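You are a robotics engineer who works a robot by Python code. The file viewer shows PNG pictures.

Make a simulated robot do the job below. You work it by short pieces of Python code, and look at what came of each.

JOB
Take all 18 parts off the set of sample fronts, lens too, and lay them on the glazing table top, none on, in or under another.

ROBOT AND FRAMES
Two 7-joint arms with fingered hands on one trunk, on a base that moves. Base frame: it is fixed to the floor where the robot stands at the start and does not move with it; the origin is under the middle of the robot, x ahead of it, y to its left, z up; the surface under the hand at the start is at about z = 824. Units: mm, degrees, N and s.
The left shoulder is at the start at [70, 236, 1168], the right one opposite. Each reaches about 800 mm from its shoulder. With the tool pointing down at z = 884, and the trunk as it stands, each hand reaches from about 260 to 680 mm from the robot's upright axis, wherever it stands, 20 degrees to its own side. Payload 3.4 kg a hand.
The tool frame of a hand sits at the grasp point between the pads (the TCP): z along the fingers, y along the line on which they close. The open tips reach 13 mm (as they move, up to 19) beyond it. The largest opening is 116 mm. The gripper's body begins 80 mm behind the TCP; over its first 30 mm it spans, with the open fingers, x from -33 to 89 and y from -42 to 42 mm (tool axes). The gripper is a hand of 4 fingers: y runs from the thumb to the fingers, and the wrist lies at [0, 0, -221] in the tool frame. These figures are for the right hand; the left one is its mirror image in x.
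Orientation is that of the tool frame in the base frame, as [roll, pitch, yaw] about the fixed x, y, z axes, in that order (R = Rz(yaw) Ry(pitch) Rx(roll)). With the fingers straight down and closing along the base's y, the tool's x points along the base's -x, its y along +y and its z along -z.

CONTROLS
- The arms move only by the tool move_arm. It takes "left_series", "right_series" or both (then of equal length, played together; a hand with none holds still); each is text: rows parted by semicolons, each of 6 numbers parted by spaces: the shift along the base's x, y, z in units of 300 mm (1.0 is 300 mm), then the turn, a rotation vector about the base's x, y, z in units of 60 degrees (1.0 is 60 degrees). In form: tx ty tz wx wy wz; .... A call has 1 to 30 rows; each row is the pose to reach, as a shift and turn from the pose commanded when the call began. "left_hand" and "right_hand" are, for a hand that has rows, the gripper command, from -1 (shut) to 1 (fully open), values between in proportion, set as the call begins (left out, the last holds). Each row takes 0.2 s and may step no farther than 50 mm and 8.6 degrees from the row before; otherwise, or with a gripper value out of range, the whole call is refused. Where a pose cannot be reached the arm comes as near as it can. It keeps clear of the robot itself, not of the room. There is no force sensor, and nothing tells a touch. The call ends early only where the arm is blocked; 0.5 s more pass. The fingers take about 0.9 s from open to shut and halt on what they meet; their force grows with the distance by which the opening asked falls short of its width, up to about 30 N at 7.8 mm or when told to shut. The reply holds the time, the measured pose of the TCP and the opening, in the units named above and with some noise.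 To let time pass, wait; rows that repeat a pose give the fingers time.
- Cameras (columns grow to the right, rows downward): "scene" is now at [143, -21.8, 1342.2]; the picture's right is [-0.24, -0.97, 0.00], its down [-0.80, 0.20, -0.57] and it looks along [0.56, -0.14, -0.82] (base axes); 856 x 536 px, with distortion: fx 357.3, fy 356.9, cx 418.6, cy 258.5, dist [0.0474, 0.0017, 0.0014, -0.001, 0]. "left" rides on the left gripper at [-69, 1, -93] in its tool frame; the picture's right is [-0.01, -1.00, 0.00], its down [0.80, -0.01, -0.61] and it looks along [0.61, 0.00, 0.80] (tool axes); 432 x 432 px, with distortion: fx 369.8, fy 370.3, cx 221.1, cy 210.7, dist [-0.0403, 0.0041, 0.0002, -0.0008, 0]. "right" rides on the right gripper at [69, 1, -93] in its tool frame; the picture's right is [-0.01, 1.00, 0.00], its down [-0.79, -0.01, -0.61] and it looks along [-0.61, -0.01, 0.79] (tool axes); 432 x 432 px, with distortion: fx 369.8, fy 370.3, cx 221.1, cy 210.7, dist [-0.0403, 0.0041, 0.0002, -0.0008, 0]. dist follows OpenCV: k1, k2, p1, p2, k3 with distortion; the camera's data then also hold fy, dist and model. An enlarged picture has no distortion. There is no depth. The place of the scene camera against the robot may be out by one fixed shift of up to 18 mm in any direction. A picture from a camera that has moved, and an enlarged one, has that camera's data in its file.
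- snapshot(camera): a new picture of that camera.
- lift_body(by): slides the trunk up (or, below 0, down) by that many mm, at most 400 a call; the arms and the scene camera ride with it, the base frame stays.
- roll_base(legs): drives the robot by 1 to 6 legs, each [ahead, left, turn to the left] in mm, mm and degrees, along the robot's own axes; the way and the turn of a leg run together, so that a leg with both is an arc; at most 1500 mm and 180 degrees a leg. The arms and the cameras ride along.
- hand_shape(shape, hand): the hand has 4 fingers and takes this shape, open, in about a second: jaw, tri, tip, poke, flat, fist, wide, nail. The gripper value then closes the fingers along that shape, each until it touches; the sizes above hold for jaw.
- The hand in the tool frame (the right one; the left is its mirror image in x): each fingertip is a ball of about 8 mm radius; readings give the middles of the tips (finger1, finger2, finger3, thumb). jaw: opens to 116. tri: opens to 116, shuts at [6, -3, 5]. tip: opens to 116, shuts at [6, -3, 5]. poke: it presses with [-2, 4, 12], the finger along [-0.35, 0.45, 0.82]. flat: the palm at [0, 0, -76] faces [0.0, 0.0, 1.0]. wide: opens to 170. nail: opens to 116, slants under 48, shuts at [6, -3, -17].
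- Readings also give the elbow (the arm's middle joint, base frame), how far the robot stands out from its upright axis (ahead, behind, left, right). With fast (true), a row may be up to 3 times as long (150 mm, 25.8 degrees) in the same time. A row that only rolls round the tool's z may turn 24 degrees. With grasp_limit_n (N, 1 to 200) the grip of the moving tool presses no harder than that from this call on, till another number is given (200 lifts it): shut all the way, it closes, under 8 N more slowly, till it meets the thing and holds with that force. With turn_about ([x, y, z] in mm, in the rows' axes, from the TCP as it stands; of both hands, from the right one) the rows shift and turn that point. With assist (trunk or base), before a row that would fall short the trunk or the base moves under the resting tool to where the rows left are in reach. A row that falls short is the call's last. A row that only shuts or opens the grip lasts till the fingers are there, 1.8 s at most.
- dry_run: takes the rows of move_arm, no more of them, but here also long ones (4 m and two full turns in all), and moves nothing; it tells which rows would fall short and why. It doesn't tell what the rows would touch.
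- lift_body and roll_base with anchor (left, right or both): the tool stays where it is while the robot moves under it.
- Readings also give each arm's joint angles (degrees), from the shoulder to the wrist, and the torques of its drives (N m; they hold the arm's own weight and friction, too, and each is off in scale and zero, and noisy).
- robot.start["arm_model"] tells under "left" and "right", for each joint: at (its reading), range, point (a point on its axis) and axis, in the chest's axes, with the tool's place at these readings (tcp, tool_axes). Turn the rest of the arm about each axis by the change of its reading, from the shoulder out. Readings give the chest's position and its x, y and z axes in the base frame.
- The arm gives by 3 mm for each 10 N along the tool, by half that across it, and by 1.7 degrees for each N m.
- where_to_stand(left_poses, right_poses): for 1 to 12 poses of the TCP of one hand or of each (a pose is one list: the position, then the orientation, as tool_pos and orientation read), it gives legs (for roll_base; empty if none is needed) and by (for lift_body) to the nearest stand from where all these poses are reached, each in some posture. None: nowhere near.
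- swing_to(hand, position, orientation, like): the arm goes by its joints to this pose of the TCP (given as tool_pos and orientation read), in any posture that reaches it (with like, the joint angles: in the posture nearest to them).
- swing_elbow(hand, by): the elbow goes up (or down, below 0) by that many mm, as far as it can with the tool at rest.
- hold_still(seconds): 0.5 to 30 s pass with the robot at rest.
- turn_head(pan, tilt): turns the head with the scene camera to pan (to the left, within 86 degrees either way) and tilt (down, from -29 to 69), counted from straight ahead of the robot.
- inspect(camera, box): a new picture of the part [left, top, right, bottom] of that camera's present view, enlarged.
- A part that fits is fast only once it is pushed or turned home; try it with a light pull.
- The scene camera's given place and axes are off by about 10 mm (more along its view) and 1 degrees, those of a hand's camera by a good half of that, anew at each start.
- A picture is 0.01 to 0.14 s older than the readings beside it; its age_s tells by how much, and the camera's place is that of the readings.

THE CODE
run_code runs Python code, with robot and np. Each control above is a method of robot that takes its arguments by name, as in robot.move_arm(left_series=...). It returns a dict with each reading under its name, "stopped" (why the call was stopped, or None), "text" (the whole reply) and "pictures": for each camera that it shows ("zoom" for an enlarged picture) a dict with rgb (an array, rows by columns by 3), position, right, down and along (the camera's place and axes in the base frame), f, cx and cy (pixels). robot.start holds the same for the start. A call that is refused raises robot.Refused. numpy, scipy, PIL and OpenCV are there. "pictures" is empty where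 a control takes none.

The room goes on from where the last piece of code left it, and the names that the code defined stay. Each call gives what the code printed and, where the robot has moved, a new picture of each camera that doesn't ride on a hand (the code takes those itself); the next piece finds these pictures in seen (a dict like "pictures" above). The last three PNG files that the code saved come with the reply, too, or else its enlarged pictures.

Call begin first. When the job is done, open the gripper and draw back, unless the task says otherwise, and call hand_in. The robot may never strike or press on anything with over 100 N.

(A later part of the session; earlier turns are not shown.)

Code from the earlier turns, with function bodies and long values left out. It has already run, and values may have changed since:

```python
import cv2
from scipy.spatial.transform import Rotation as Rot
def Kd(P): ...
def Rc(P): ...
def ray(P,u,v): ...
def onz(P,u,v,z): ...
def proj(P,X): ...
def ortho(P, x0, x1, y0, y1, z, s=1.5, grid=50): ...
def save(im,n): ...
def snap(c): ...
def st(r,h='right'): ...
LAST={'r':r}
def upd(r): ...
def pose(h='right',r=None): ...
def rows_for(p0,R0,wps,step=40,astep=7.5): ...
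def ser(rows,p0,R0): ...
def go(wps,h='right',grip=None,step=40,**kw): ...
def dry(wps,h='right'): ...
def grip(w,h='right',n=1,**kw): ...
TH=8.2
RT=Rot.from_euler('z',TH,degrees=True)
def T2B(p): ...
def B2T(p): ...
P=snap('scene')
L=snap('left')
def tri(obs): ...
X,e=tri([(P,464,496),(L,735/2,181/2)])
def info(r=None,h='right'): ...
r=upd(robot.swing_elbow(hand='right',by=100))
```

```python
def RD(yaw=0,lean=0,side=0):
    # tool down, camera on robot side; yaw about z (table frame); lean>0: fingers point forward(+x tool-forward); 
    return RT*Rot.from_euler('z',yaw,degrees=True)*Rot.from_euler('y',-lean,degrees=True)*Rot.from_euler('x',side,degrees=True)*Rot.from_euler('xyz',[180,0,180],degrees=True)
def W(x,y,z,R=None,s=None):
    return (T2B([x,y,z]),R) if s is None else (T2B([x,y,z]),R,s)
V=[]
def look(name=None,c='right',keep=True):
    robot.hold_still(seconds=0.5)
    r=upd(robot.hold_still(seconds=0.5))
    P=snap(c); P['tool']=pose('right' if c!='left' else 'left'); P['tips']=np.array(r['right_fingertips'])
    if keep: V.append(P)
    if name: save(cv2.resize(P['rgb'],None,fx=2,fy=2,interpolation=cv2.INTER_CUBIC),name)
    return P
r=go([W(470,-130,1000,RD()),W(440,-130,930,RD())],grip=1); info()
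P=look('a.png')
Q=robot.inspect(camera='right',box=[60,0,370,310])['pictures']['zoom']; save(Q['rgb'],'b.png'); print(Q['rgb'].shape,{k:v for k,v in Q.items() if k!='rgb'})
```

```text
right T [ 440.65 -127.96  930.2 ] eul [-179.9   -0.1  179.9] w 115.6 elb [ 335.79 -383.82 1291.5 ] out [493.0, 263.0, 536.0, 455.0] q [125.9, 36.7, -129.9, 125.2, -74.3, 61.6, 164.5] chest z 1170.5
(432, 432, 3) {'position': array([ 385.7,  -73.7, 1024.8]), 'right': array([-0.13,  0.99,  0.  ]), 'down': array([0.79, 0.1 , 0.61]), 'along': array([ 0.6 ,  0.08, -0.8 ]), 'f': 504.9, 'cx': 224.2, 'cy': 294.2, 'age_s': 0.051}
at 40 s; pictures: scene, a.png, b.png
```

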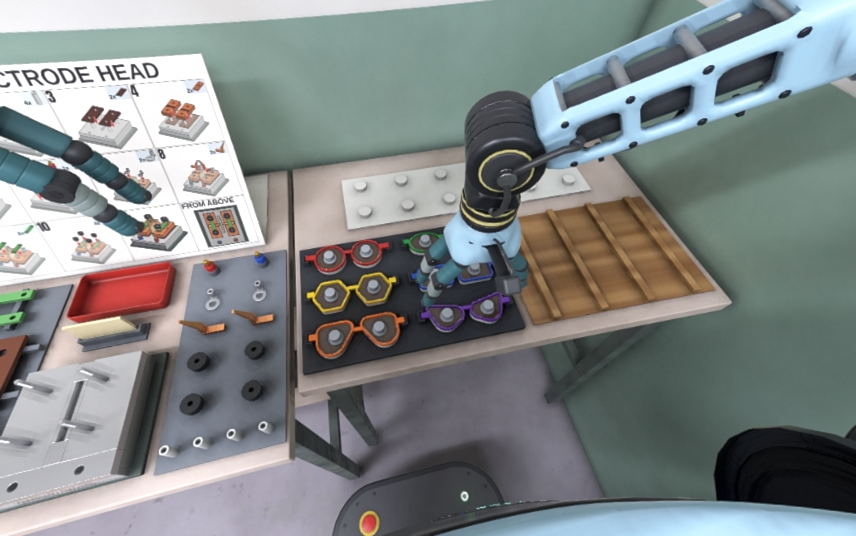

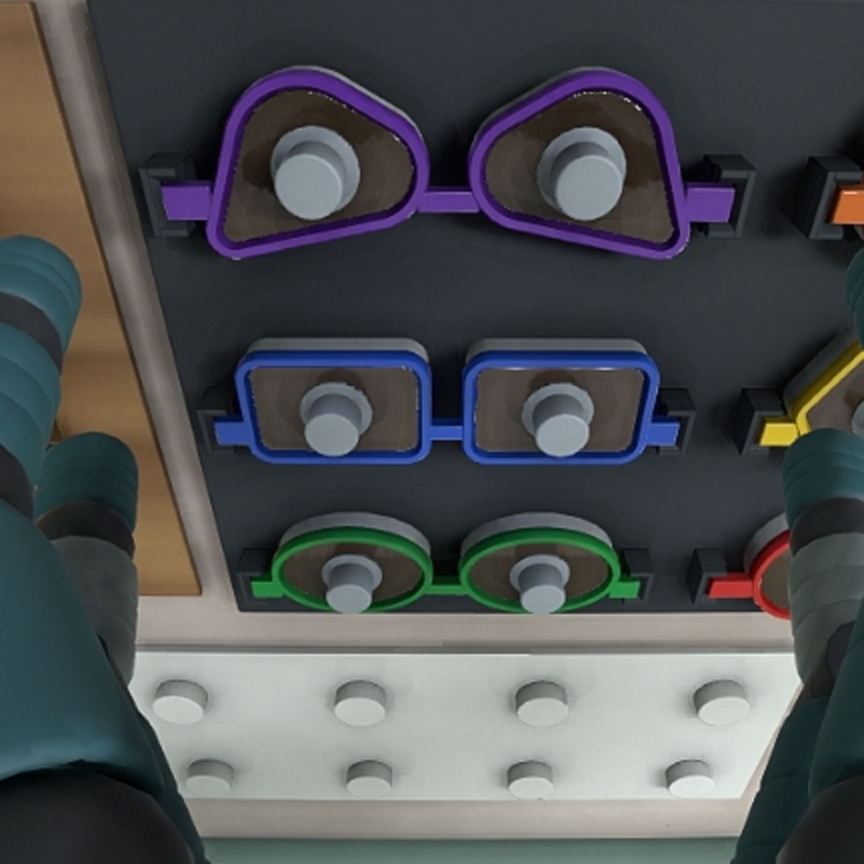

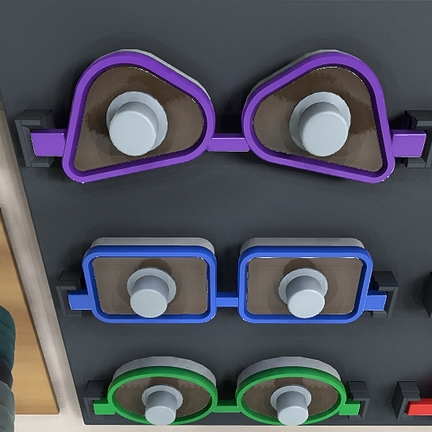

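```python
ims=[]
for (x,y,z,yaw) in [(440,20,930,10),(480,-40,960,45),(500,-70,930,90),(500,-200,930,90),(560,-130,930,135),(590,-130,930,180),(590,20,930,180)]:
    r=go([W(x,y,z,RD(yaw))]); info()
    if r['stopped']: break
    ims.append(look()['rgb'])
while len(ims)<8: ims.append(V[0]['rgb'])
save(np.vstack([np.hstack(ims[:4]),np.hstack(ims[4:8])]),'a.png')
```

```text
right T [439.93  17.73 929.8 ] eul [-180.    -0.1 -170. ] w 115.6 elb [ 389.46 -255.36 1286.  ] out [493.0, 263.0, 537.0, 317.0] q [117.3, 8.9, -117.6, 106.7, -67.9, 62.4, 165.5] chest z 1169.6
right T [479.77 -38.83 959.8 ] eul [ 179.5    0.2 -135. ] w 115.6 elb [ 379.02 -318.01 1276.1 ] out [493.0, 263.0, 537.0, 379.0] q [116.3, 22.0, -114.9, 106.8, -69.6, 69.9, 120.8] chest z 1169.6
right T [499.73 -70.7  930.8 ] eul [-179.8    0.2  -89.9] w 115.6 elb [ 382.35 -336.98 1252.9 ] out [507.0, 263.0, 536.0, 404.0] q [111.3, 26.9, -116.0, 106.0, -75.5, 69.8, 72.1] chest z 1168.4
right T [ 499.61 -199.09  929.  ] eul [-179.9   -0.1  -90. ] w 115.6 elb [ 320.9  -430.37 1236.9 ] out [508.0, 263.0, 535.0, 505.0] q [114.8, 50.6, -121.5, 114.6, -80.7, 73.0, 58.2] chest z 1168.4
right T [ 560.29 -129.94  930.2 ] eul [179.8   0.3 -44.7] w 115.6 elb [ 374.65 -361.63 1231.  ] out [567.0, 263.0, 536.0, 435.0] q [106.3, 32.8, -114.0, 94.9, -77.0, 74.3, 12.2] chest z 1171.5
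right T [ 589.44 -129.6   930.  ] eul [-179.9    0.    -0.2] w 115.6 elb [ 384.07 -351.67 1213.2 ] out [616.0, 263.0, 536.0, 423.0] q [103.6, 29.9, -111.4, 86.5, -77.0, 76.4, -37.1] chest z 1167.4
right T [590.41  22.22 929.8 ] eul [179.8  -0.2   0.3] w 115.6 elb [ 412.1  -220.94 1205.8 ] out [617.0, 263.0, 536.0, 297.0] q [100.0, 2.9, -108.0, 65.7, -73.8, 78.4, -30.8] chest z 1167.6
at 60 s; pictures: scene, a.png
```

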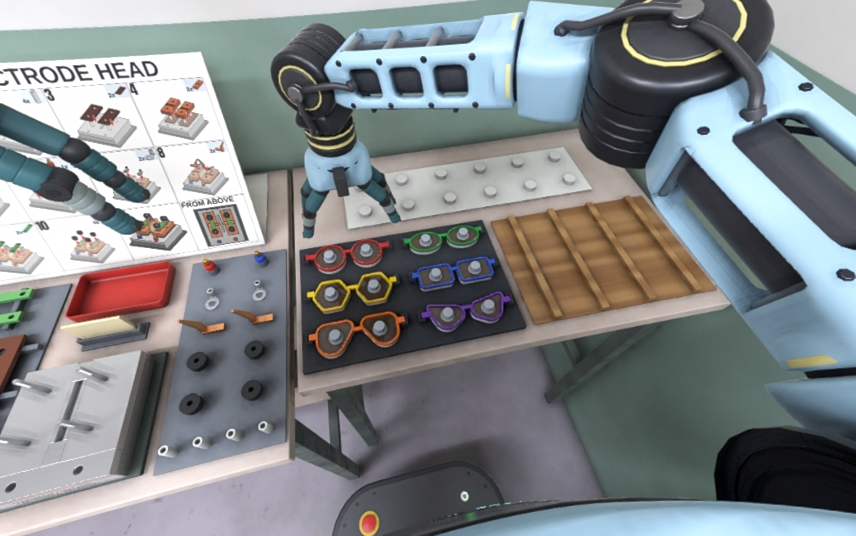

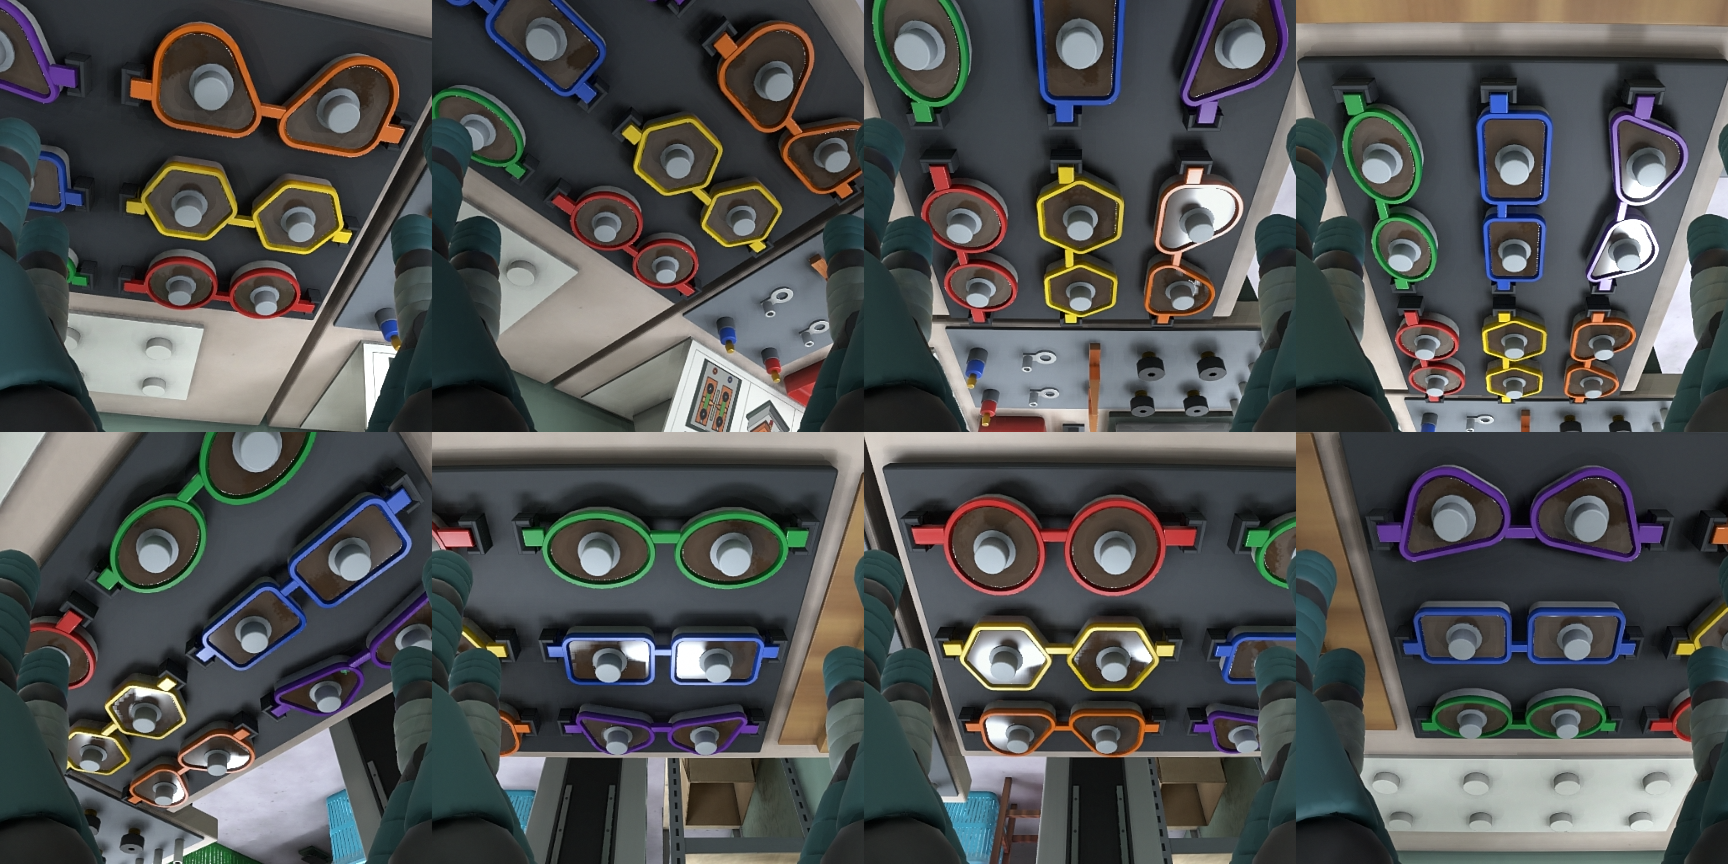

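```python
from scipy.optimize import least_squares
from scipy.ndimage import map_coordinates, gaussian_filter
init={'gR':[(0,174.5,297.5),(6,301,126)],'gL':[(0,271.5,297.5),(6,164,126)],'bR':[(0,166,216),(6,285,237)],'bL':[(0,280.5,216),(6,177,237)],
'pR':[(0,155,90.5),(4,1641-1296,167)],'pL':[(0,294,90.5),(4,1626-1296,255)],
'rL':[(7,129,123),(1,265,305)],'rR':[(7,250,123),(1,180,293)],'yL':[(7,142,235),(1,297,226)],'yR':[(7,252,235),(1,187,207)],'oL':[(7,155,311),(1,341,113)],'oR':[(7,242,311),(1,211,89)]}
KN={}
for k,o in init.items():
    X,e=tri([(V[i],u,v) for i,u,v in o]); KN[k]=X; print(k,B2T(X),np.abs(e).max())
def fitcirc(P,X,rad,srch=8):
    g=gaussian_filter(P['rgb'].astype(float).mean(2),0.6)
    a=np.linspace(0,2*np.pi,48,endpoint=False); c=np.stack([np.cos(a),np.sin(a),0*a],1)
    p=proj(P,X+c*rad); c0=proj(P,X)[0]
    if p.min()<8 or p.max()>424: return None
    n=p-c0; n/=np.linalg.norm(n,axis=1)[:,None]
    def sc(d):
        i=p+d[:,None,:]-n*1.0; o=p+d[:,None,:]+n*1.0
        f=lambda q: map_coordinates(g,[q[...,1],q[...,0]],order=1,mode='nearest')
        df=f(i)-f(o); inn=f(c0+(p-c0)*0.75+d[:,None,:])
        return (np.sign(df)*np.sqrt(np.abs(df))).mean(1)-0.3*inn.std(1)
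    D=np.stack(np.meshgrid(*[np.arange(-srch,srch+.1,1)]*2),-1).reshape(-1,2); d=D[sc(D).argmax()]
    D=d+np.stack(np.meshgrid(*[np.arange(-1,1.01,.125)]*2),-1).reshape(-1,2); s=sc(D); d=D[s.argmax()]
    return c0+d,s.max()
for rad in (6,6.5,7,7.5,8): print(rad,[round(fitcirc(V[0],KN[k],rad)[1],2) for k in ('pR','pL','bR','bL')])
```

```text
gR [ 581.45 -165.94  851.51] 3.9538528993675754
gL [581.44 -97.02 851.35] 5.603582094702858
bR [ 507.72 -164.8   850.57] 3.63402509866188
bL [507.53 -97.16 850.88] 5.124222565574655
pR [ 433.03 -161.88  844.26] 1.2762050327081624
pL [431.61 -94.82 847.16] 3.675280389544511
rL [583.48  69.27 849.91] 8.0666230891309
rR [583.33   7.44 848.85] 6.196357725164887
yL [508.07  71.98 848.66] 5.348802523702602
yR [507.18   3.33 846.92] 6.392156713172682
oL [433.77  72.09 849.91] 7.195797952577095
oR [433.62   7.1  848.92] 7.467485437737224
6 [np.float64(2.65), np.float64(2.45), np.float64(2.3), np.float64(3.47)]
6.5 [np.float64(2.84), np.float64(2.84), np.float64(2.78), np.float64(3.76)]
7 [np.float64(3.25), np.float64(3.49), np.float64(3.38), np.float64(4.52)]
7.5 [np.float64(3.8), np.float64(5.4), np.float64(5.58), np.float64(6.9)]
8 [np.float64(6.46), np.float64(6.66), np.float64(6.5), np.float64(7.64)]
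at 60 s; pictures: none, as the robot has not moved
```

```python
def corr(P,c):
    Q=dict(P); R=Rc(P)
    Q['position']=np.array(P['position'])+R@c[:3]
    R2=R@Rot.from_rotvec(np.radians(c[3:6])).as_matrix()
    Q['right'],Q['down'],Q['along']=R2.T
    return Q
CAL=np.zeros(6); names=list(KN)
def ba(obs,CAL):
    def res(x):
        c=x[:6]; z=x[6]; XY=x[7:31].reshape(-1,2); dv=x[31:].reshape(-1,6); out=[]
        Qs=[corr(P,c+dv[i]) for i,P in enumerate(V)]
        for i,k,uv in obs: out+=list((proj(Qs[i],[*XY[names.index(k)],z])[0]-uv)/0.3)
        return np.r_[out,c[:3]/5,c[3:]/0.6,(dv/[.4,.4,.4,.08,.08,.08]).ravel()]
    x0=np.r_[CAL,KN['pL'][2],np.ravel([KN[k][:2] for k in names]),np.zeros(6*len(V))]
    s=least_squares(res,x0,loss='soft_l1'); return s
rad=8
for it in range(3):
    obs=[]
    for i,P in enumerate(V):
        Q=corr(P,CAL)
        for k in names:
            f=fitcirc(Q,KN[k],rad,10 if it==0 else 4)
            if f and f[1]>4: obs.append((i,k,f[0]))
    s=ba(obs,CAL); CAL=s.x[:6]
    for j,k in enumerate(names): KN[k]=np.r_[s.x[7+2*j:9+2*j],s.x[6]]
    e=s.fun[:2*len(obs)]*0.3
    print(len(obs),CAL,s.x[6],np.median(np.abs(e)),np.abs(e).max())
print(s.x[31:].reshape(-1,6))
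for k in names: print(k,B2T(KN[k]))
for rad in (7,7.5,7.75,8,8.25,8.5): print(rad,[round(fitcirc(corr(V[0],CAL),KN[k],rad)[1],2) for k in ('pR','pL','bR','bL')])
```

```text
55 [-2.71  1.55 -0.18  0.18 -0.09 -0.05] 855.4359441646145 0.06164836480992619 0.9575561386207596
56 [-2.58  1.59 -0.1   0.18 -0.12 -0.06] 855.442819391588 0.0604466187349999 0.8708669847852946
56 [-2.63  1.63 -0.11  0.19 -0.11 -0.06] 855.439137033409 0.05288487643770168 0.8400626227965518
[[ 0.1   0.02  0.23 -0.    0.03 -0.05]
 [-0.   -0.32 -0.08  0.04  0.01 -0.01]
 [ 0.03 -0.16  0.35  0.03 -0.01  0.01]
 [-0.77 -0.14 -0.07  0.02 -0.02 -0.05]
 [ 1.02  0.16  0.55  0.08  0.03  0.01]
 [-0.29 -0.54 -1.54 -0.   -0.03 -0.  ]
 [ 0.81  0.54 -0.14 -0.11  0.04  0.07]
 [-0.38  1.07 -0.13 -0.11 -0.06  0.02]]
gR [ 579.02 -166.45  855.44]
gL [579.84 -97.9  855.44]
bR [ 505.57 -164.97  855.44]
bL [506.41 -97.47 855.44]
pR [ 432.15 -162.94  855.44]
pL [433.06 -97.46 855.44]
rL [581.98  69.92 855.44]
rR [581.21   7.32 855.44]
yL [508.55  73.75 855.44]
yR [507.67   5.19 855.44]
oL [435.07  73.02 855.44]
oR [434.35   7.68 855.44]
7 [np.float64(3.25), np.float64(3.86), np.float64(4.15), np.float64(5.24)]
7.5 [np.float64(5.99), np.float64(6.29), np.float64(6.12), np.float64(7.33)]
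7.75 [np.float64(6.68), np.float64(6.69), np.float64(6.48), np.float64(7.68)]
8 [np.float64(6.44), np.float64(6.26), np.float64(6.37), np.float64(7.44)]
8.25 [np.float64(5.41), np.float64(5.08), np.float64(5.79), np.float64(6.68)]
8.5 [np.float64(3.89), np.float64(3.44), np.float64(4.82), np.float64(5.39)]
at 60 s; pictures: none, as the robot has not moved
```

```python
TH=7.5; RT=Rot.from_euler('z',TH,degrees=True)
for k in names: print(k,B2T(KN[k]))
def cp(P): return corr(P,CAL)
ims=[]
r=go([W(590,20,960,RD(90)),W(600,20,960,RD(0))]); info()
ims.append(look()['rgb'])
for (x,y,z,yaw,lean) in [(620,-130,960,0,0),(620,-260,960,0,0)]:
    r=go([W(x,y,z,RD(yaw,lean))]); info()
    if r['stopped']: break
    ims.append(look()['rgb'])
save(np.hstack(ims),'a.png')
```

```text
gR [ 581.01 -159.36  855.44]
gL [580.99 -90.8  855.44]
bR [ 507.55 -158.79  855.44]
bL [507.57 -91.27 855.44]
pR [ 434.11 -157.65  855.44]
pL [434.22 -92.16 855.44]
rL [581.08  77.03 855.44]
rR [581.08  14.42 855.44]
yL [507.61  79.96 855.44]
yR [507.57  11.4  855.44]
oL [434.15  78.33 855.44]
oR [434.23  12.99 855.44]
right T [599.88  18.76 962.  ] eul [-179.9   -0.4 -180. ] w 115.6 elb [ 401.86 -206.72 1250.4 ] out [583.0, 263.0, 537.0, 299.0] q [110.4, -0.1, -120.7, 63.1, -56.6, 74.5, 143.5] chest z 1168.5
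right T [ 620.95 -131.48  960.2 ] eul [ 180.     0.2 -180. ] w 115.6 elb [ 388.36 -312.26 1265.2 ] out [599.0, 263.0, 537.0, 395.0] q [115.2, 22.2, -126.9, 77.8, -60.3, 70.9, 133.5] chest z 1169.7
right T [ 620.03 -260.26  958.9 ] eul [ 179.7    0.3 -179.9] w 115.6 elb [ 350.18 -397.71 1244.  ] out [595.0, 263.0, 536.0, 477.0] q [114.4, 41.9, -124.5, 81.7, -69.1, 75.5, 122.3] chest z 1168.9
at 71 s; pictures: scene, a.png
```

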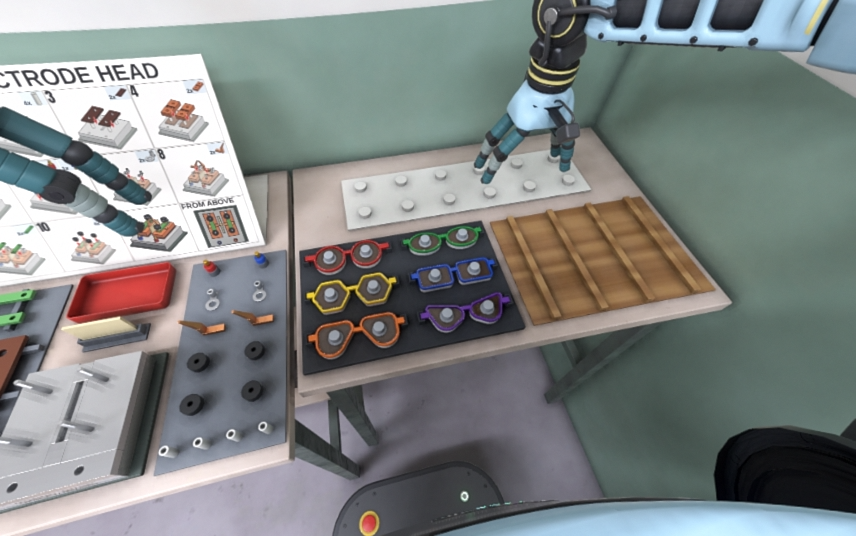

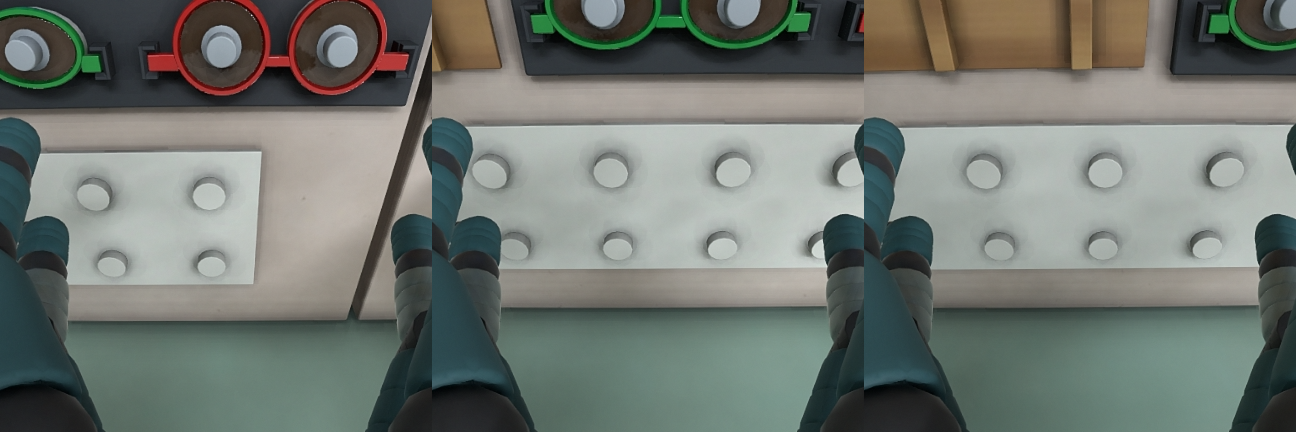

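```python
r=go([W(620,-290,960,RD(-40))]); info(); look()
r=go([W(580,-250,990,RD(-35))]); info(); look()
def toT(P):
    Q=dict(P)
    for k in ('position','right','down','along'): Q[k]=B2T(P[k])
    return Q
def oT(P,x0,x1,y0,y1,z,s=3,grid=20,cal=True): return ortho(toT(cp(P) if cal else P),x0,x1,y0,y1,z,s,grid)
save(np.vstack([oT(V[8],560,840,-140,160,824,2.5),oT(V[9],560,840,-280,20,824,2.5)]),'a.png')
save(np.vstack([oT(V[11],560,840,-600,-260,824,2.5),oT(V[12],560,840,-600,-260,824,2.5)]),'b.png')
```

```text
pos err [-0.45  3.09 -0.9 ]
right T [ 619.96 -286.88  959.1 ] eul [179.9  -0.2 139.9] w 115.6 elb [ 345.88 -406.63 1245.8 ] out [617.0, 263.0, 536.0, 484.0] q [116.0, 43.8, -127.6, 80.3, -67.8, 75.4, 158.2] chest z 1168.9
right T [ 579.94 -249.94  989.9 ] eul [179.9   0.  145.1] w 115.6 elb [ 322.65 -410.73 1269.8 ] out [574.0, 263.0, 535.0, 494.0] q [124.1, 45.9, -128.5, 93.6, -67.4, 76.7, 162.7] chest z 1168.8
at 77 s; pictures: scene, a.png, b.png
```

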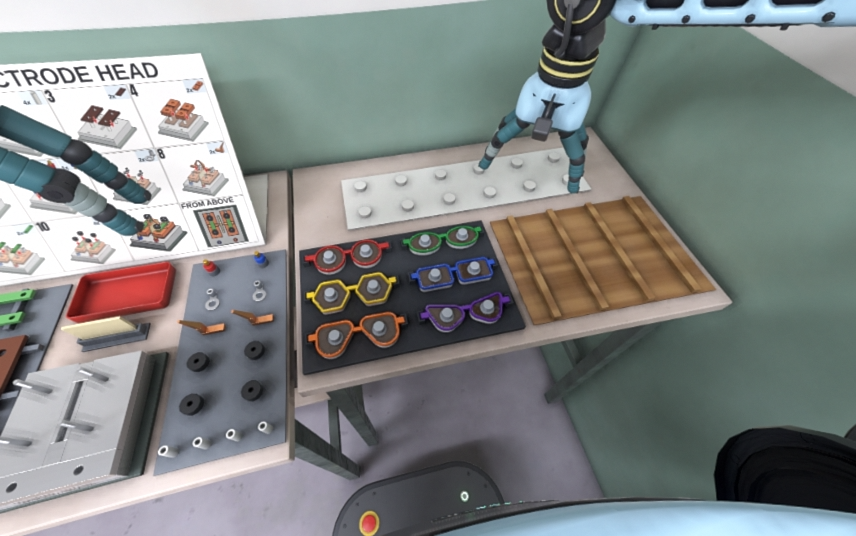

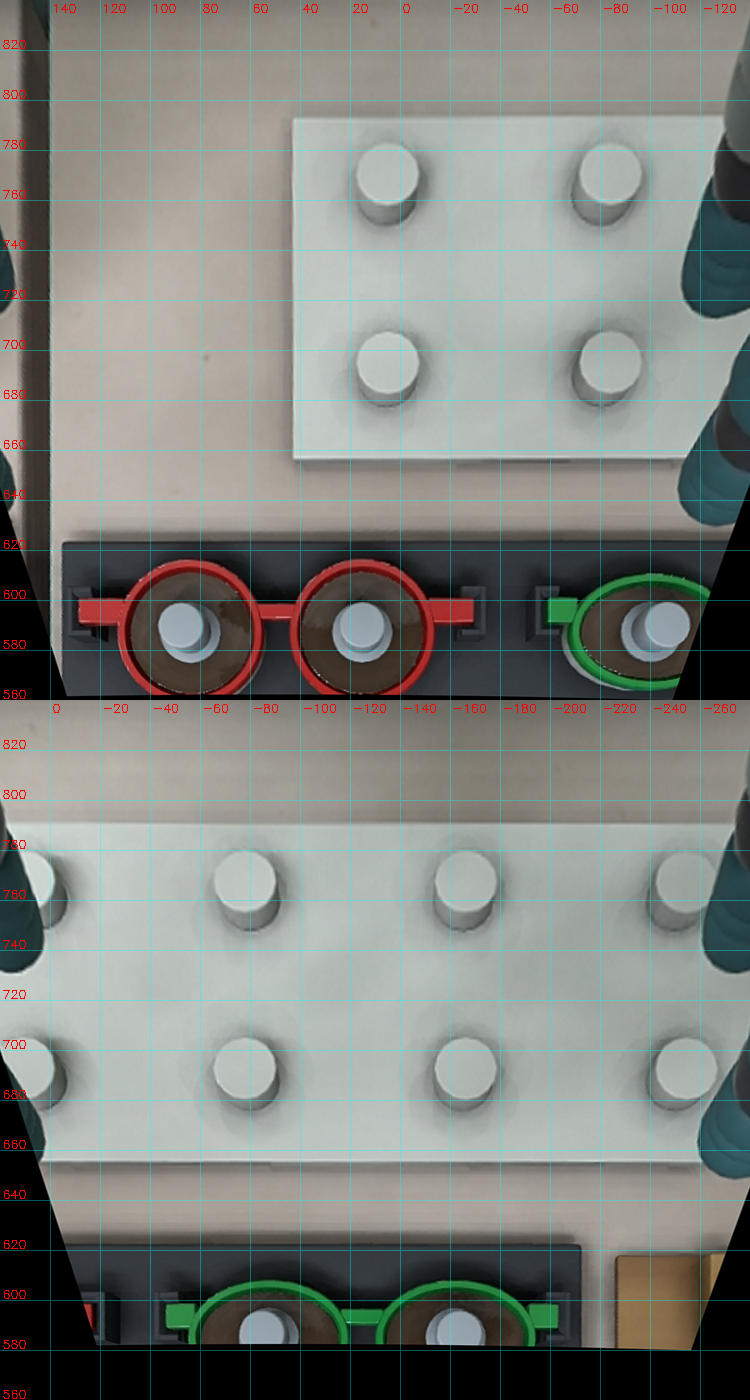

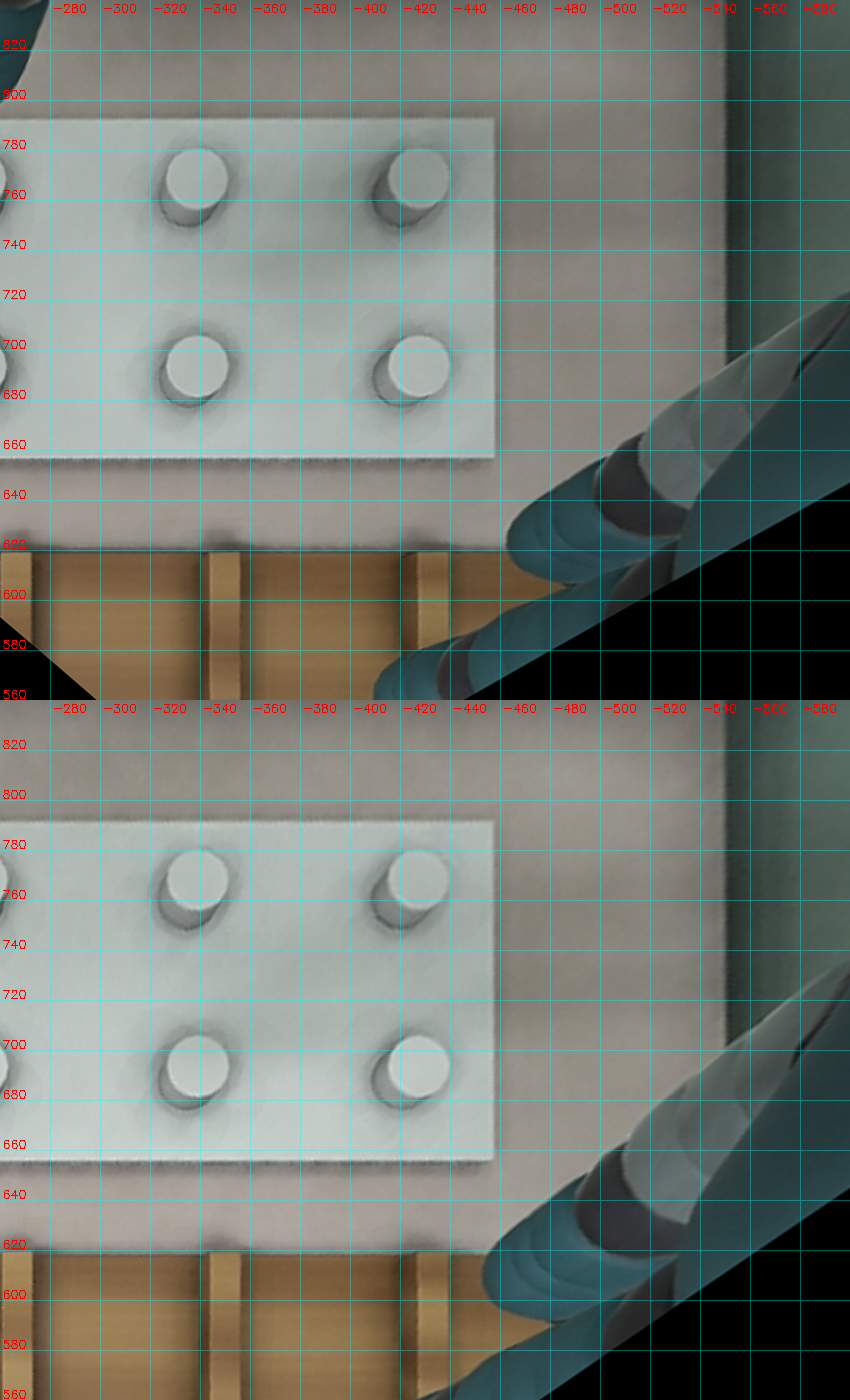

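```python
def pT(P,u,v,z): return B2T(onz(cp(P),u,v,z))
print(pT(V[8],350,320,824),pT(V[8],100,321,824),pT(V[9],200,307,824),pT(V[10],200,307,824))
# plane sweep helper
def sweep(views,x0,x1,y0,y1,zs):
    out=[]
    for z in zs:
        I=[gaussian_filter(oT(V[i],x0,x1,y0,y1,z,3,0).astype(float).mean(2),1.5) for i in views]
        G=[np.stack(np.gradient(a)) for a in I]; G=[g/np.linalg.norm(g) for g in G]
        out.append(np.mean([(G[a]*G[b]).sum() for a in range(len(G)) for b in range(a)]))
    return np.array(out)
zs=np.arange(815,860,1.)
for n,v,b in [('sheet corner',[1,8,2],(645,700,25,60)),('ped',[9,10,11,12],(670,705,-265,-230)),('ped2',[0,9,10],(670,705,-180,-148)),('rail',[10,11,12],(590,630,-280,-250)),('blue rim',[0,4,5,6],(480,535,-195,-55)),('yellow rim',[1,2,3,7],(470,545,-25,115))]:
    s=sweep(v,*b,zs); print(n,zs[s.argmax()],s.max())
save(np.vstack([oT(V[6],470,620,-210,-40,840,4.5,10),oT(V[0],400,550,-210,-40,840,4.5,10)]),'a.png')
save(np.vstack([oT(V[7],470,620,-40,130,840,4.5,10),oT(V[1],400,550,-40,130,840,4.5,10)]),'b.png')
```

```text
[848.3  144.73 824.  ] [ 849.02 -110.49  824.  ] [ 844.5  -157.11  824.  ] [ 846.81 -286.02  824.  ]
sheet corner 825.0 0.6522506037064267
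ped 832.0 0.575284195752002
ped2 834.0 0.5801327180002726
rail 829.0 0.7475825933924569
blue rim 845.0 0.17556204061009603
yellow rim 845.0 0.3150306534537501
at 77 s; pictures: a.png, b.png
```

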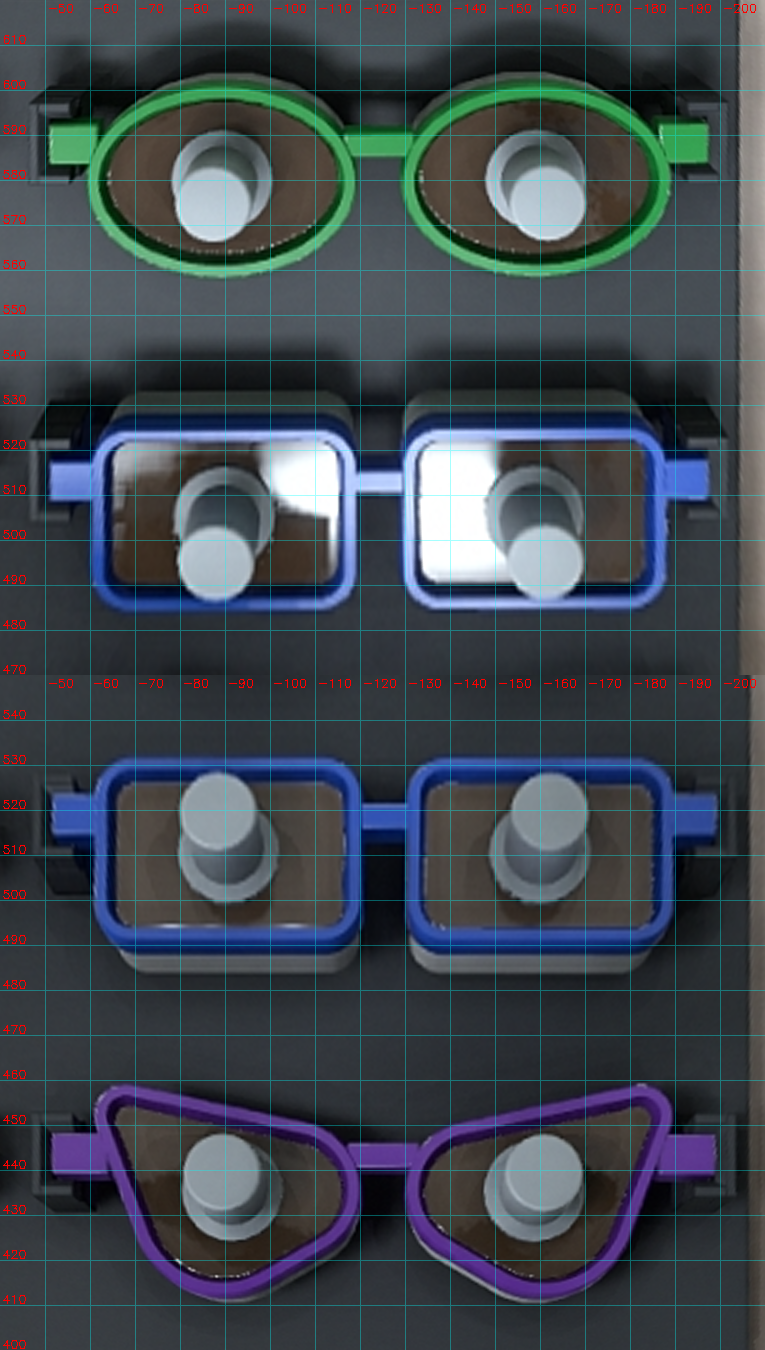

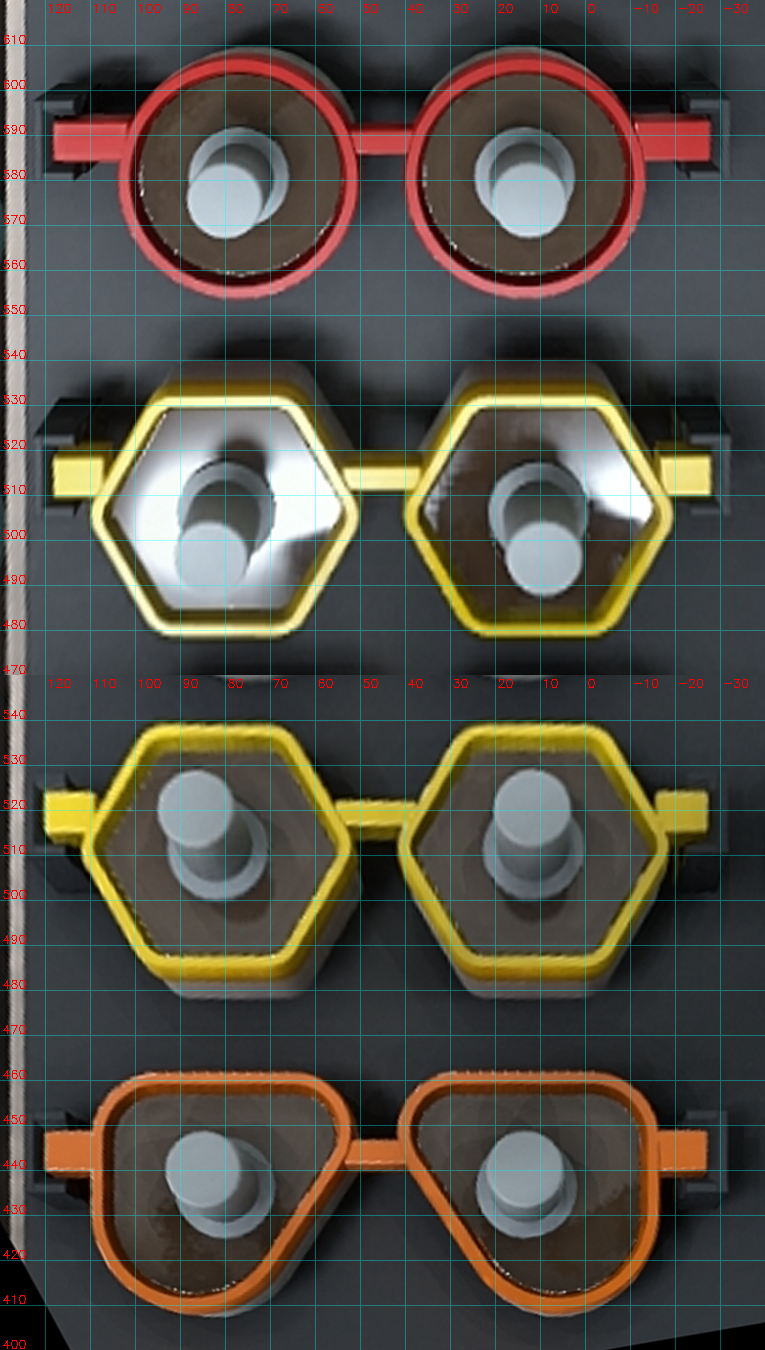

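```python
r=go([W(560,-150,1000,RD(0)),W(560,-100,1000,RD(100))]); info()
r=go([W(560,-100,1000,RD(200)),W(540,-100,1000,RD(280))]); info()
r=go([W(520,-100,1000,RD(300,15))]); info(); P1=look()
r=go([W(430,-130,1000,RD(262,0))]); info(); P2=look()
r=go([W(600,-260,1000,RD(300,15))]); info(); P3=look()
save(cv2.resize(np.hstack([P1['rgb'],P2['rgb'],P3['rgb']]),None,fx=1.5,fy=1.5,interpolation=cv2.INTER_CUBIC),'a.png')
```

```text
right T [ 560.74 -100.05 1000.5 ] eul [180.    0.3 -80.1] w 115.6 elb [ 379.73 -347.94 1252.3 ] out [569.0, 263.0, 536.0, 423.0] q [111.4, 30.6, -108.1, 93.1, -71.9, 82.3, 49.2] chest z 1171.5
right T [ 539.44 -100.97  998.8 ] eul [-179.9   -0.1  100. ] w 115.6 elb [ 378.09 -363.46 1221.6 ] out [549.0, 263.0, 536.0, 431.0] q [102.8, 34.4, -96.6, 98.6, -79.3, 89.1, -125.8] chest z 1171.4
right T [ 520.65  -99.61 1000.8 ] eul [-180.    14.9  120. ] w 115.6 elb [ 386.12 -336.18 1239.1 ] out [531.0, 263.0, 536.0, 402.0] q [108.0, 28.3, -101.0, 105.5, -85.9, 94.3, -134.3] chest z 1168.2
right T [ 430.28 -130.28  998.7 ] eul [-179.8    0.    82. ] w 115.6 elb [ 334.74 -419.99 1227.5 ] out [493.0, 263.0, 535.0, 488.0] q [108.9, 49.1, -98.3, 127.2, -76.6, 87.5, -94.4] chest z 1166.9
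right T [ 600.45 -260.4   999.8 ] eul [179.9  15.  120. ] w 115.6 elb [ 341.96 -414.18 1221.8 ] out [607.0, 263.0, 536.0, 490.0] q [106.1, 47.9, -102.9, 96.3, -93.8, 92.4, -162.3] chest z 1170.4
at 95 s; pictures: scene, a.png
```

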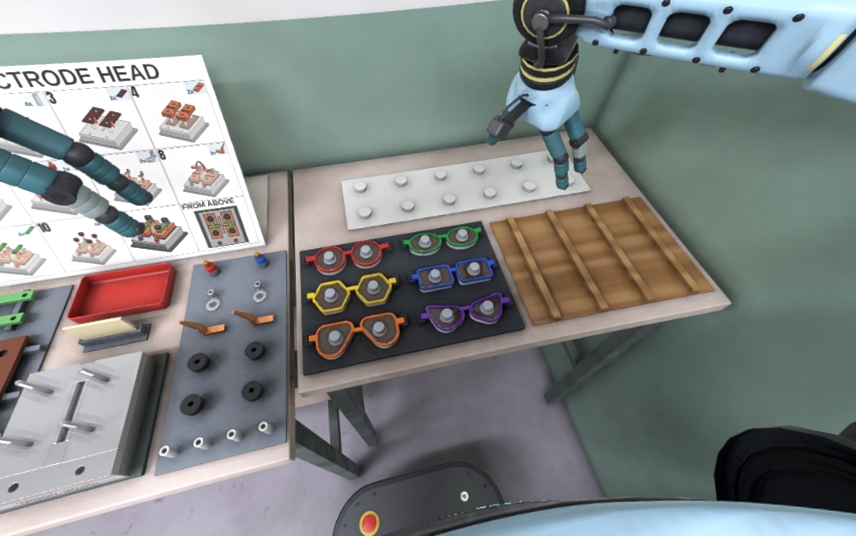

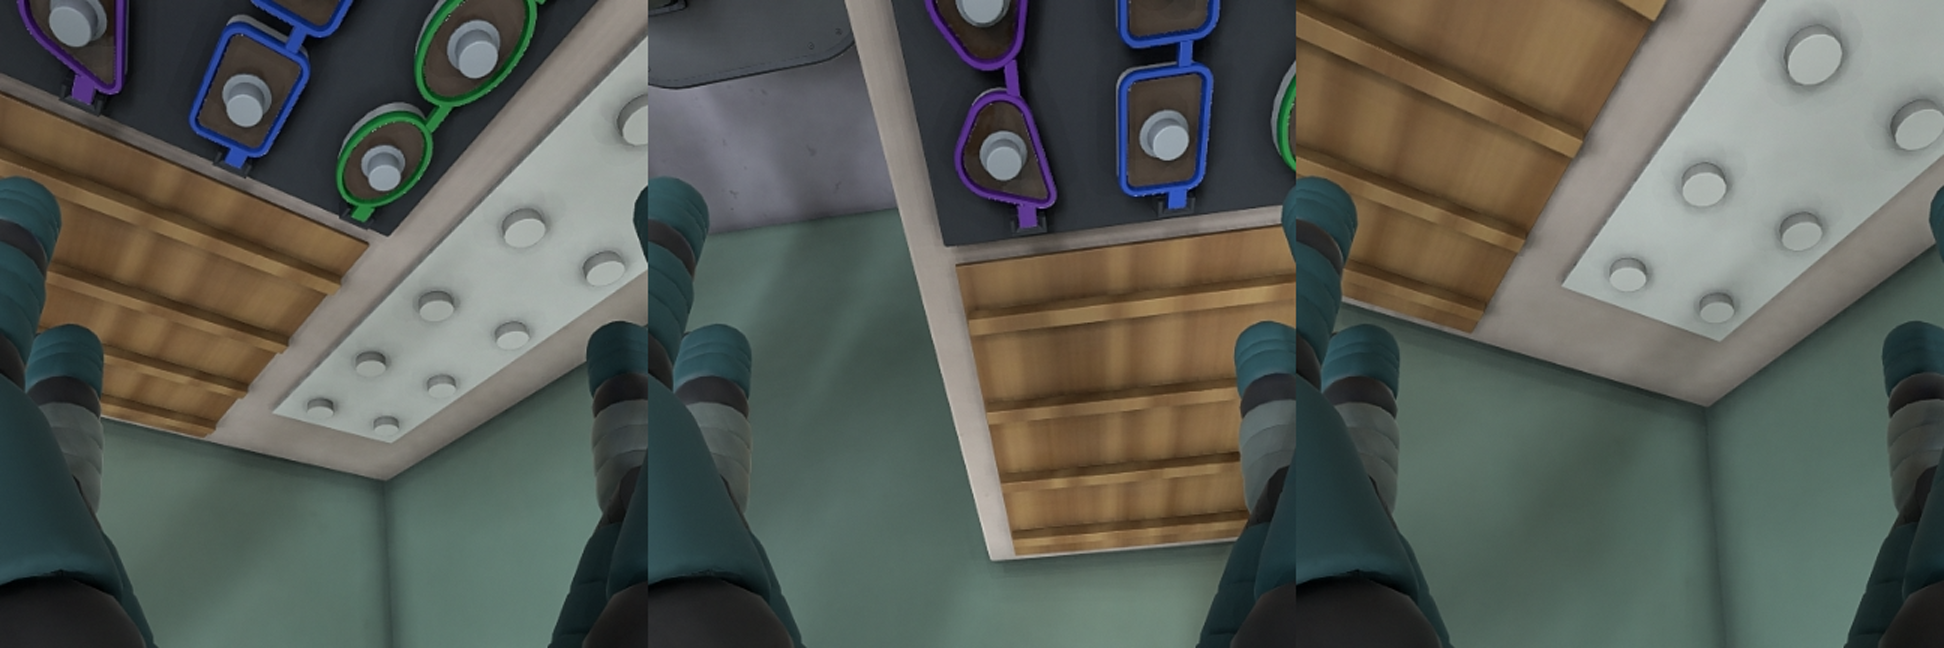

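```python
f=lambda u,v,k:((u-648*k+.5)/1.5-.5,(v+.5)/1.5-.5)
print('floor line',pT(P2,*f(720,233,1),0),pT(P2,*f(893,208,1),0))
print('table FR corner',pT(P2,*f(991,560,1),824),'front edge',pT(P2,*f(896,208,1),824))
X,e=tri([(cp(P1),*f(387,481,0)),(cp(P3),*f(1707,407,2))]); print('BR corner',B2T(X),e, pT(P1,*f(387,481,0),824),pT(P3,*f(1707,407,2),824))
for P_,pts,k in ((P1,[(386,520),(391,620)],0),(P3,[(1709,450),(1724,620)],2)):
    for u,v in pts:
        d=B2T(ray(cp(P_),*f(u,v,k))); o=B2T(cp(P_)['position'])
        print([ (yw,round(o[0]+d[0]*(yw-o[1])/d[1],1)) for yw in (-555,-565,-575)])
X,e=tri([(cp(P1),*f(273,412,0)),(cp(P3),*f(1562,286,2))]); print('sheet',B2T(X),e)
X,e=tri([(cp(P1),*f(391,443,0)),(cp(P3),*f(1719,341,2))]); print('sheet',B2T(X),e)
print('mat',pT(P2,*f(945,246,1),830),pT(P1,*f(388,237,0),830))
```

```text
floor line [-232.44 -567.5     0.  ] [ 167.75 -566.14    0.  ]
table FR corner [ 375.77 -544.72  824.  ] front edge [ 373.89 -186.6   824.  ]
BR corner [ 858.81 -567.59  814.33] [array([0.02, 0.02]), array([-0.07, -0.03])] [ 844.36 -547.25  824.  ] [ 847.56 -553.36  824.  ]
[(-555, np.float64(845.1)), (-565, np.float64(852.1)), (-575, np.float64(859.1))]
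[(-555, np.float64(844.5)), (-565, np.float64(851.4)), (-575, np.float64(858.4))]
[(-555, np.float64(846.3)), (-565, np.float64(854.2)), (-575, np.float64(862.1))]
[(-555, np.float64(845.4)), (-565, np.float64(853.3)), (-575, np.float64(861.2))]
sheet [ 658.64 -465.46  819.03] [array([ 0.2 , -0.01]), array([-0.33, -0.  ])]
sheet [ 793.98 -463.53  821.13] [array([0.34, 0.14]), array([-0.5 , -0.17])]
mat [ 396.33 -209.77  830.  ] [ 618.86 -211.14  830.  ]
at 95 s; pictures: none, as the robot has not moved
```

```python
PO=np.array([-19,0,4.5])
LEAN=50
def RF(yaw=0,lean=None):
    lean=LEAN if lean is None else lean
    return RT*Rot.from_euler('z',yaw,degrees=True)*Rot.from_euler('y',-lean,degrees=True)*Rot.from_euler('x',180,degrees=True)
def PW(x,y,z,yaw=0,s=None,lean=None):
    R=RF(yaw,lean); p=T2B([x,y,z])-R.apply(PO)
    return (p,R) if s is None else (p,R,s)
def pinch(r=None):
    p,R=pose('right',r); return B2T(p+R.apply(PO))
def tipsT(r=None):
    r=r or LAST['r']; p,R=pose('right',r); return B2T(p+R.apply(np.array(r['right_fingertips'])))
def inf(r=None):
    r=r or LAST['r']; p,R=pose('right',r); e=(RT.inv()*R*Rot.from_euler('x',180,degrees=True)).as_euler('xyz',degrees=True)
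    print('pinch',pinch(r).round(1),'roll,lean,yaw',(e*[1,-1,1]).round(1),'w',r['right_grip_width'],'elb',B2T(r['right_elbow']).round(),'outR',r['stands out'][3],'q',r['right_joint angles'],'cz',r['chest position'][2])
r=go([W(600,-150,1000,RD(200))]); inf()
r=upd(robot.hand_shape(shape='jaw',hand='right'))
print(dry([PW(581,-159,940)]))
r=go([PW(600,-140,980,lean=25)],grip=30/58-1); inf()
r=go([PW(581,-159,920)]); inf()
P=look('a.png')
```

```text
pinch [ 581.3 -155.2  997.5] roll,lean,yaw [-0.2 -0.1 20.1] w 115.6 elb [ 384. -366. 1218.] outR 436.0 q [102.3, 34.6, -97.9, 84.8, -80.1, 90.1, -59.9] cz 1170.4
every row is in reach
right fingertips at the last pose, as now bent (base frame): [[630.0, -145.0, 967.0], [606.0, -148.0, 938.0], [589.0, -17.0, 938.0], [613.0, -14.0, 967.0]]
pinch [ 600.2 -140.8  979. ] roll,lean,yaw [ 0.4 25.2 -0.1] w 33.4 elb [ 354. -399. 1221.] outR 471.0 q [105.7, 43.2, -103.9, 107.8, -103.6, 72.8, -21.8] cz 1167.7
pinch [ 579.5 -159.2  920.2] roll,lean,yaw [-0.2 50.2 -0.1] w 30.3 elb [ 331. -433. 1178.] outR 507.0 q [96.3, 52.6, -114.8, 129.6, -153.2, 70.4, 6.8] cz 1167.7
at 103 s; pictures: scene, a.png
```

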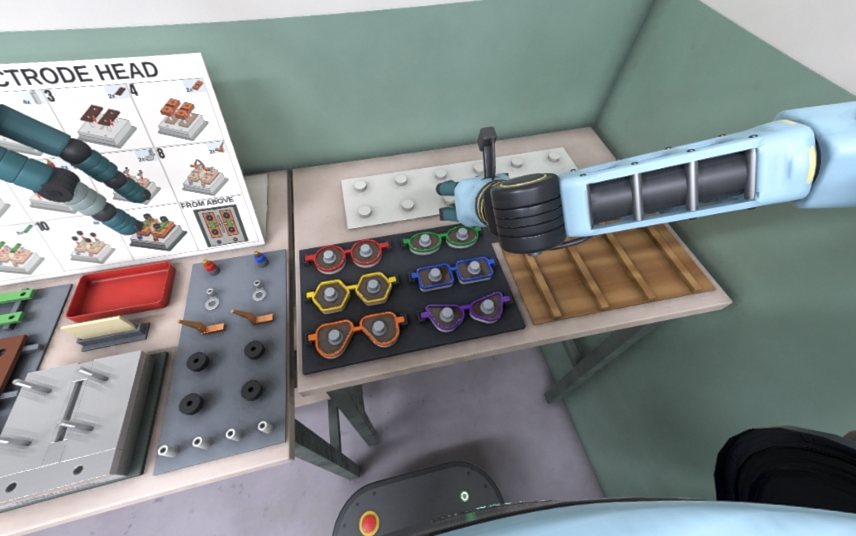

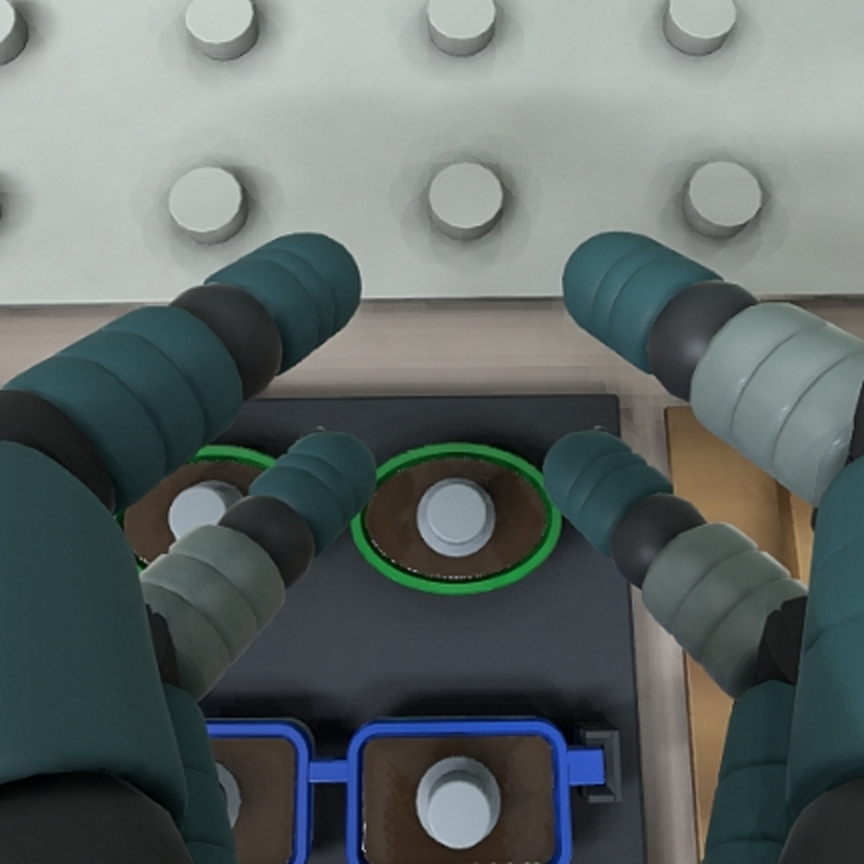

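```python
r=upd(robot.swing_elbow(hand='right',by=-120)); inf(); print(r['stopped'])
r=upd(robot.lift_body(by=80,anchor='right')); inf(); print(r['stopped'])
r=upd(robot.swing_elbow(hand='right',by=-40)); inf(); print(r['stopped'])
P=look()
Q=cp(P); p,R=P['tool']
im=cv2.resize(P['rgb'],None,fx=2,fy=2,interpolation=cv2.INTER_CUBIC)
def circ(im,Q,X,rad,col,n=None,sc=2):
    a=np.linspace(0,2*np.pi,40)
    if n is None: e1,e2=np.eye(3)[:2]
    else:
        n=n/np.linalg.norm(n); e1=np.cross(n,[0,1,0.1]); e1/=np.linalg.norm(e1); e2=np.cross(n,e1)
    q=proj(Q,X+rad*(np.outer(np.cos(a),e1)+np.outer(np.sin(a),e2)))
    cv2.polylines(im,[((q*sc+(sc-1)/2)*16).astype(np.int32)],True,col,1,cv2.LINE_AA,4)
def over(P,knobs=True):
    Q=cp(P); p,R=P['tool']; im=cv2.resize(P['rgb'],None,fx=2,fy=2,interpolation=cv2.INTER_CUBIC)
    for t in P['tips']:
        X=p+R.apply(t); circ(im,Q,X,8,(255,0,0),X-Q['position'])
    if knobs:
        for k in names: circ(im,Q,KN[k],7.8,(255,255,0))
    return im
save(over(P),'a.png'); print(P['tips'])
```

```text
pinch [ 579.1 -159.1  920.1] roll,lean,yaw [-0.4 50.1 -0.1] w 30.3 elb [ 294. -438. 1063.] outR 508.0 q [51.2, 53.4, -68.7, 129.5, -162.0, 79.7, -16.3] cz 1170.1
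None
pinch [ 579.9 -159.9  919.3] roll,lean,yaw [-0.6 50.1  0.3] w 30.3 elb [ 364. -396. 1265.] outR 474.0 q [98.7, 40.9, -133.9, 121.9, -164.3, 64.5, 25.8] cz 1250.0
None
pinch [ 580.  -159.7  919.5] roll,lean,yaw [-0.6 50.1  0.3] w 30.3 elb [ 364. -396. 1265.] outR 473.0 q [98.7, 40.9, -133.9, 121.9, -164.2, 64.5, 25.7] cz 1250.1
None
[[ 19.2  23.5   4.1]
 [-19.1  23.5   5. ]
 [-19.1 -23.    5. ]
 [ 19.2 -22.4   5. ]]
at 109 s; pictures: scene, a.png
```

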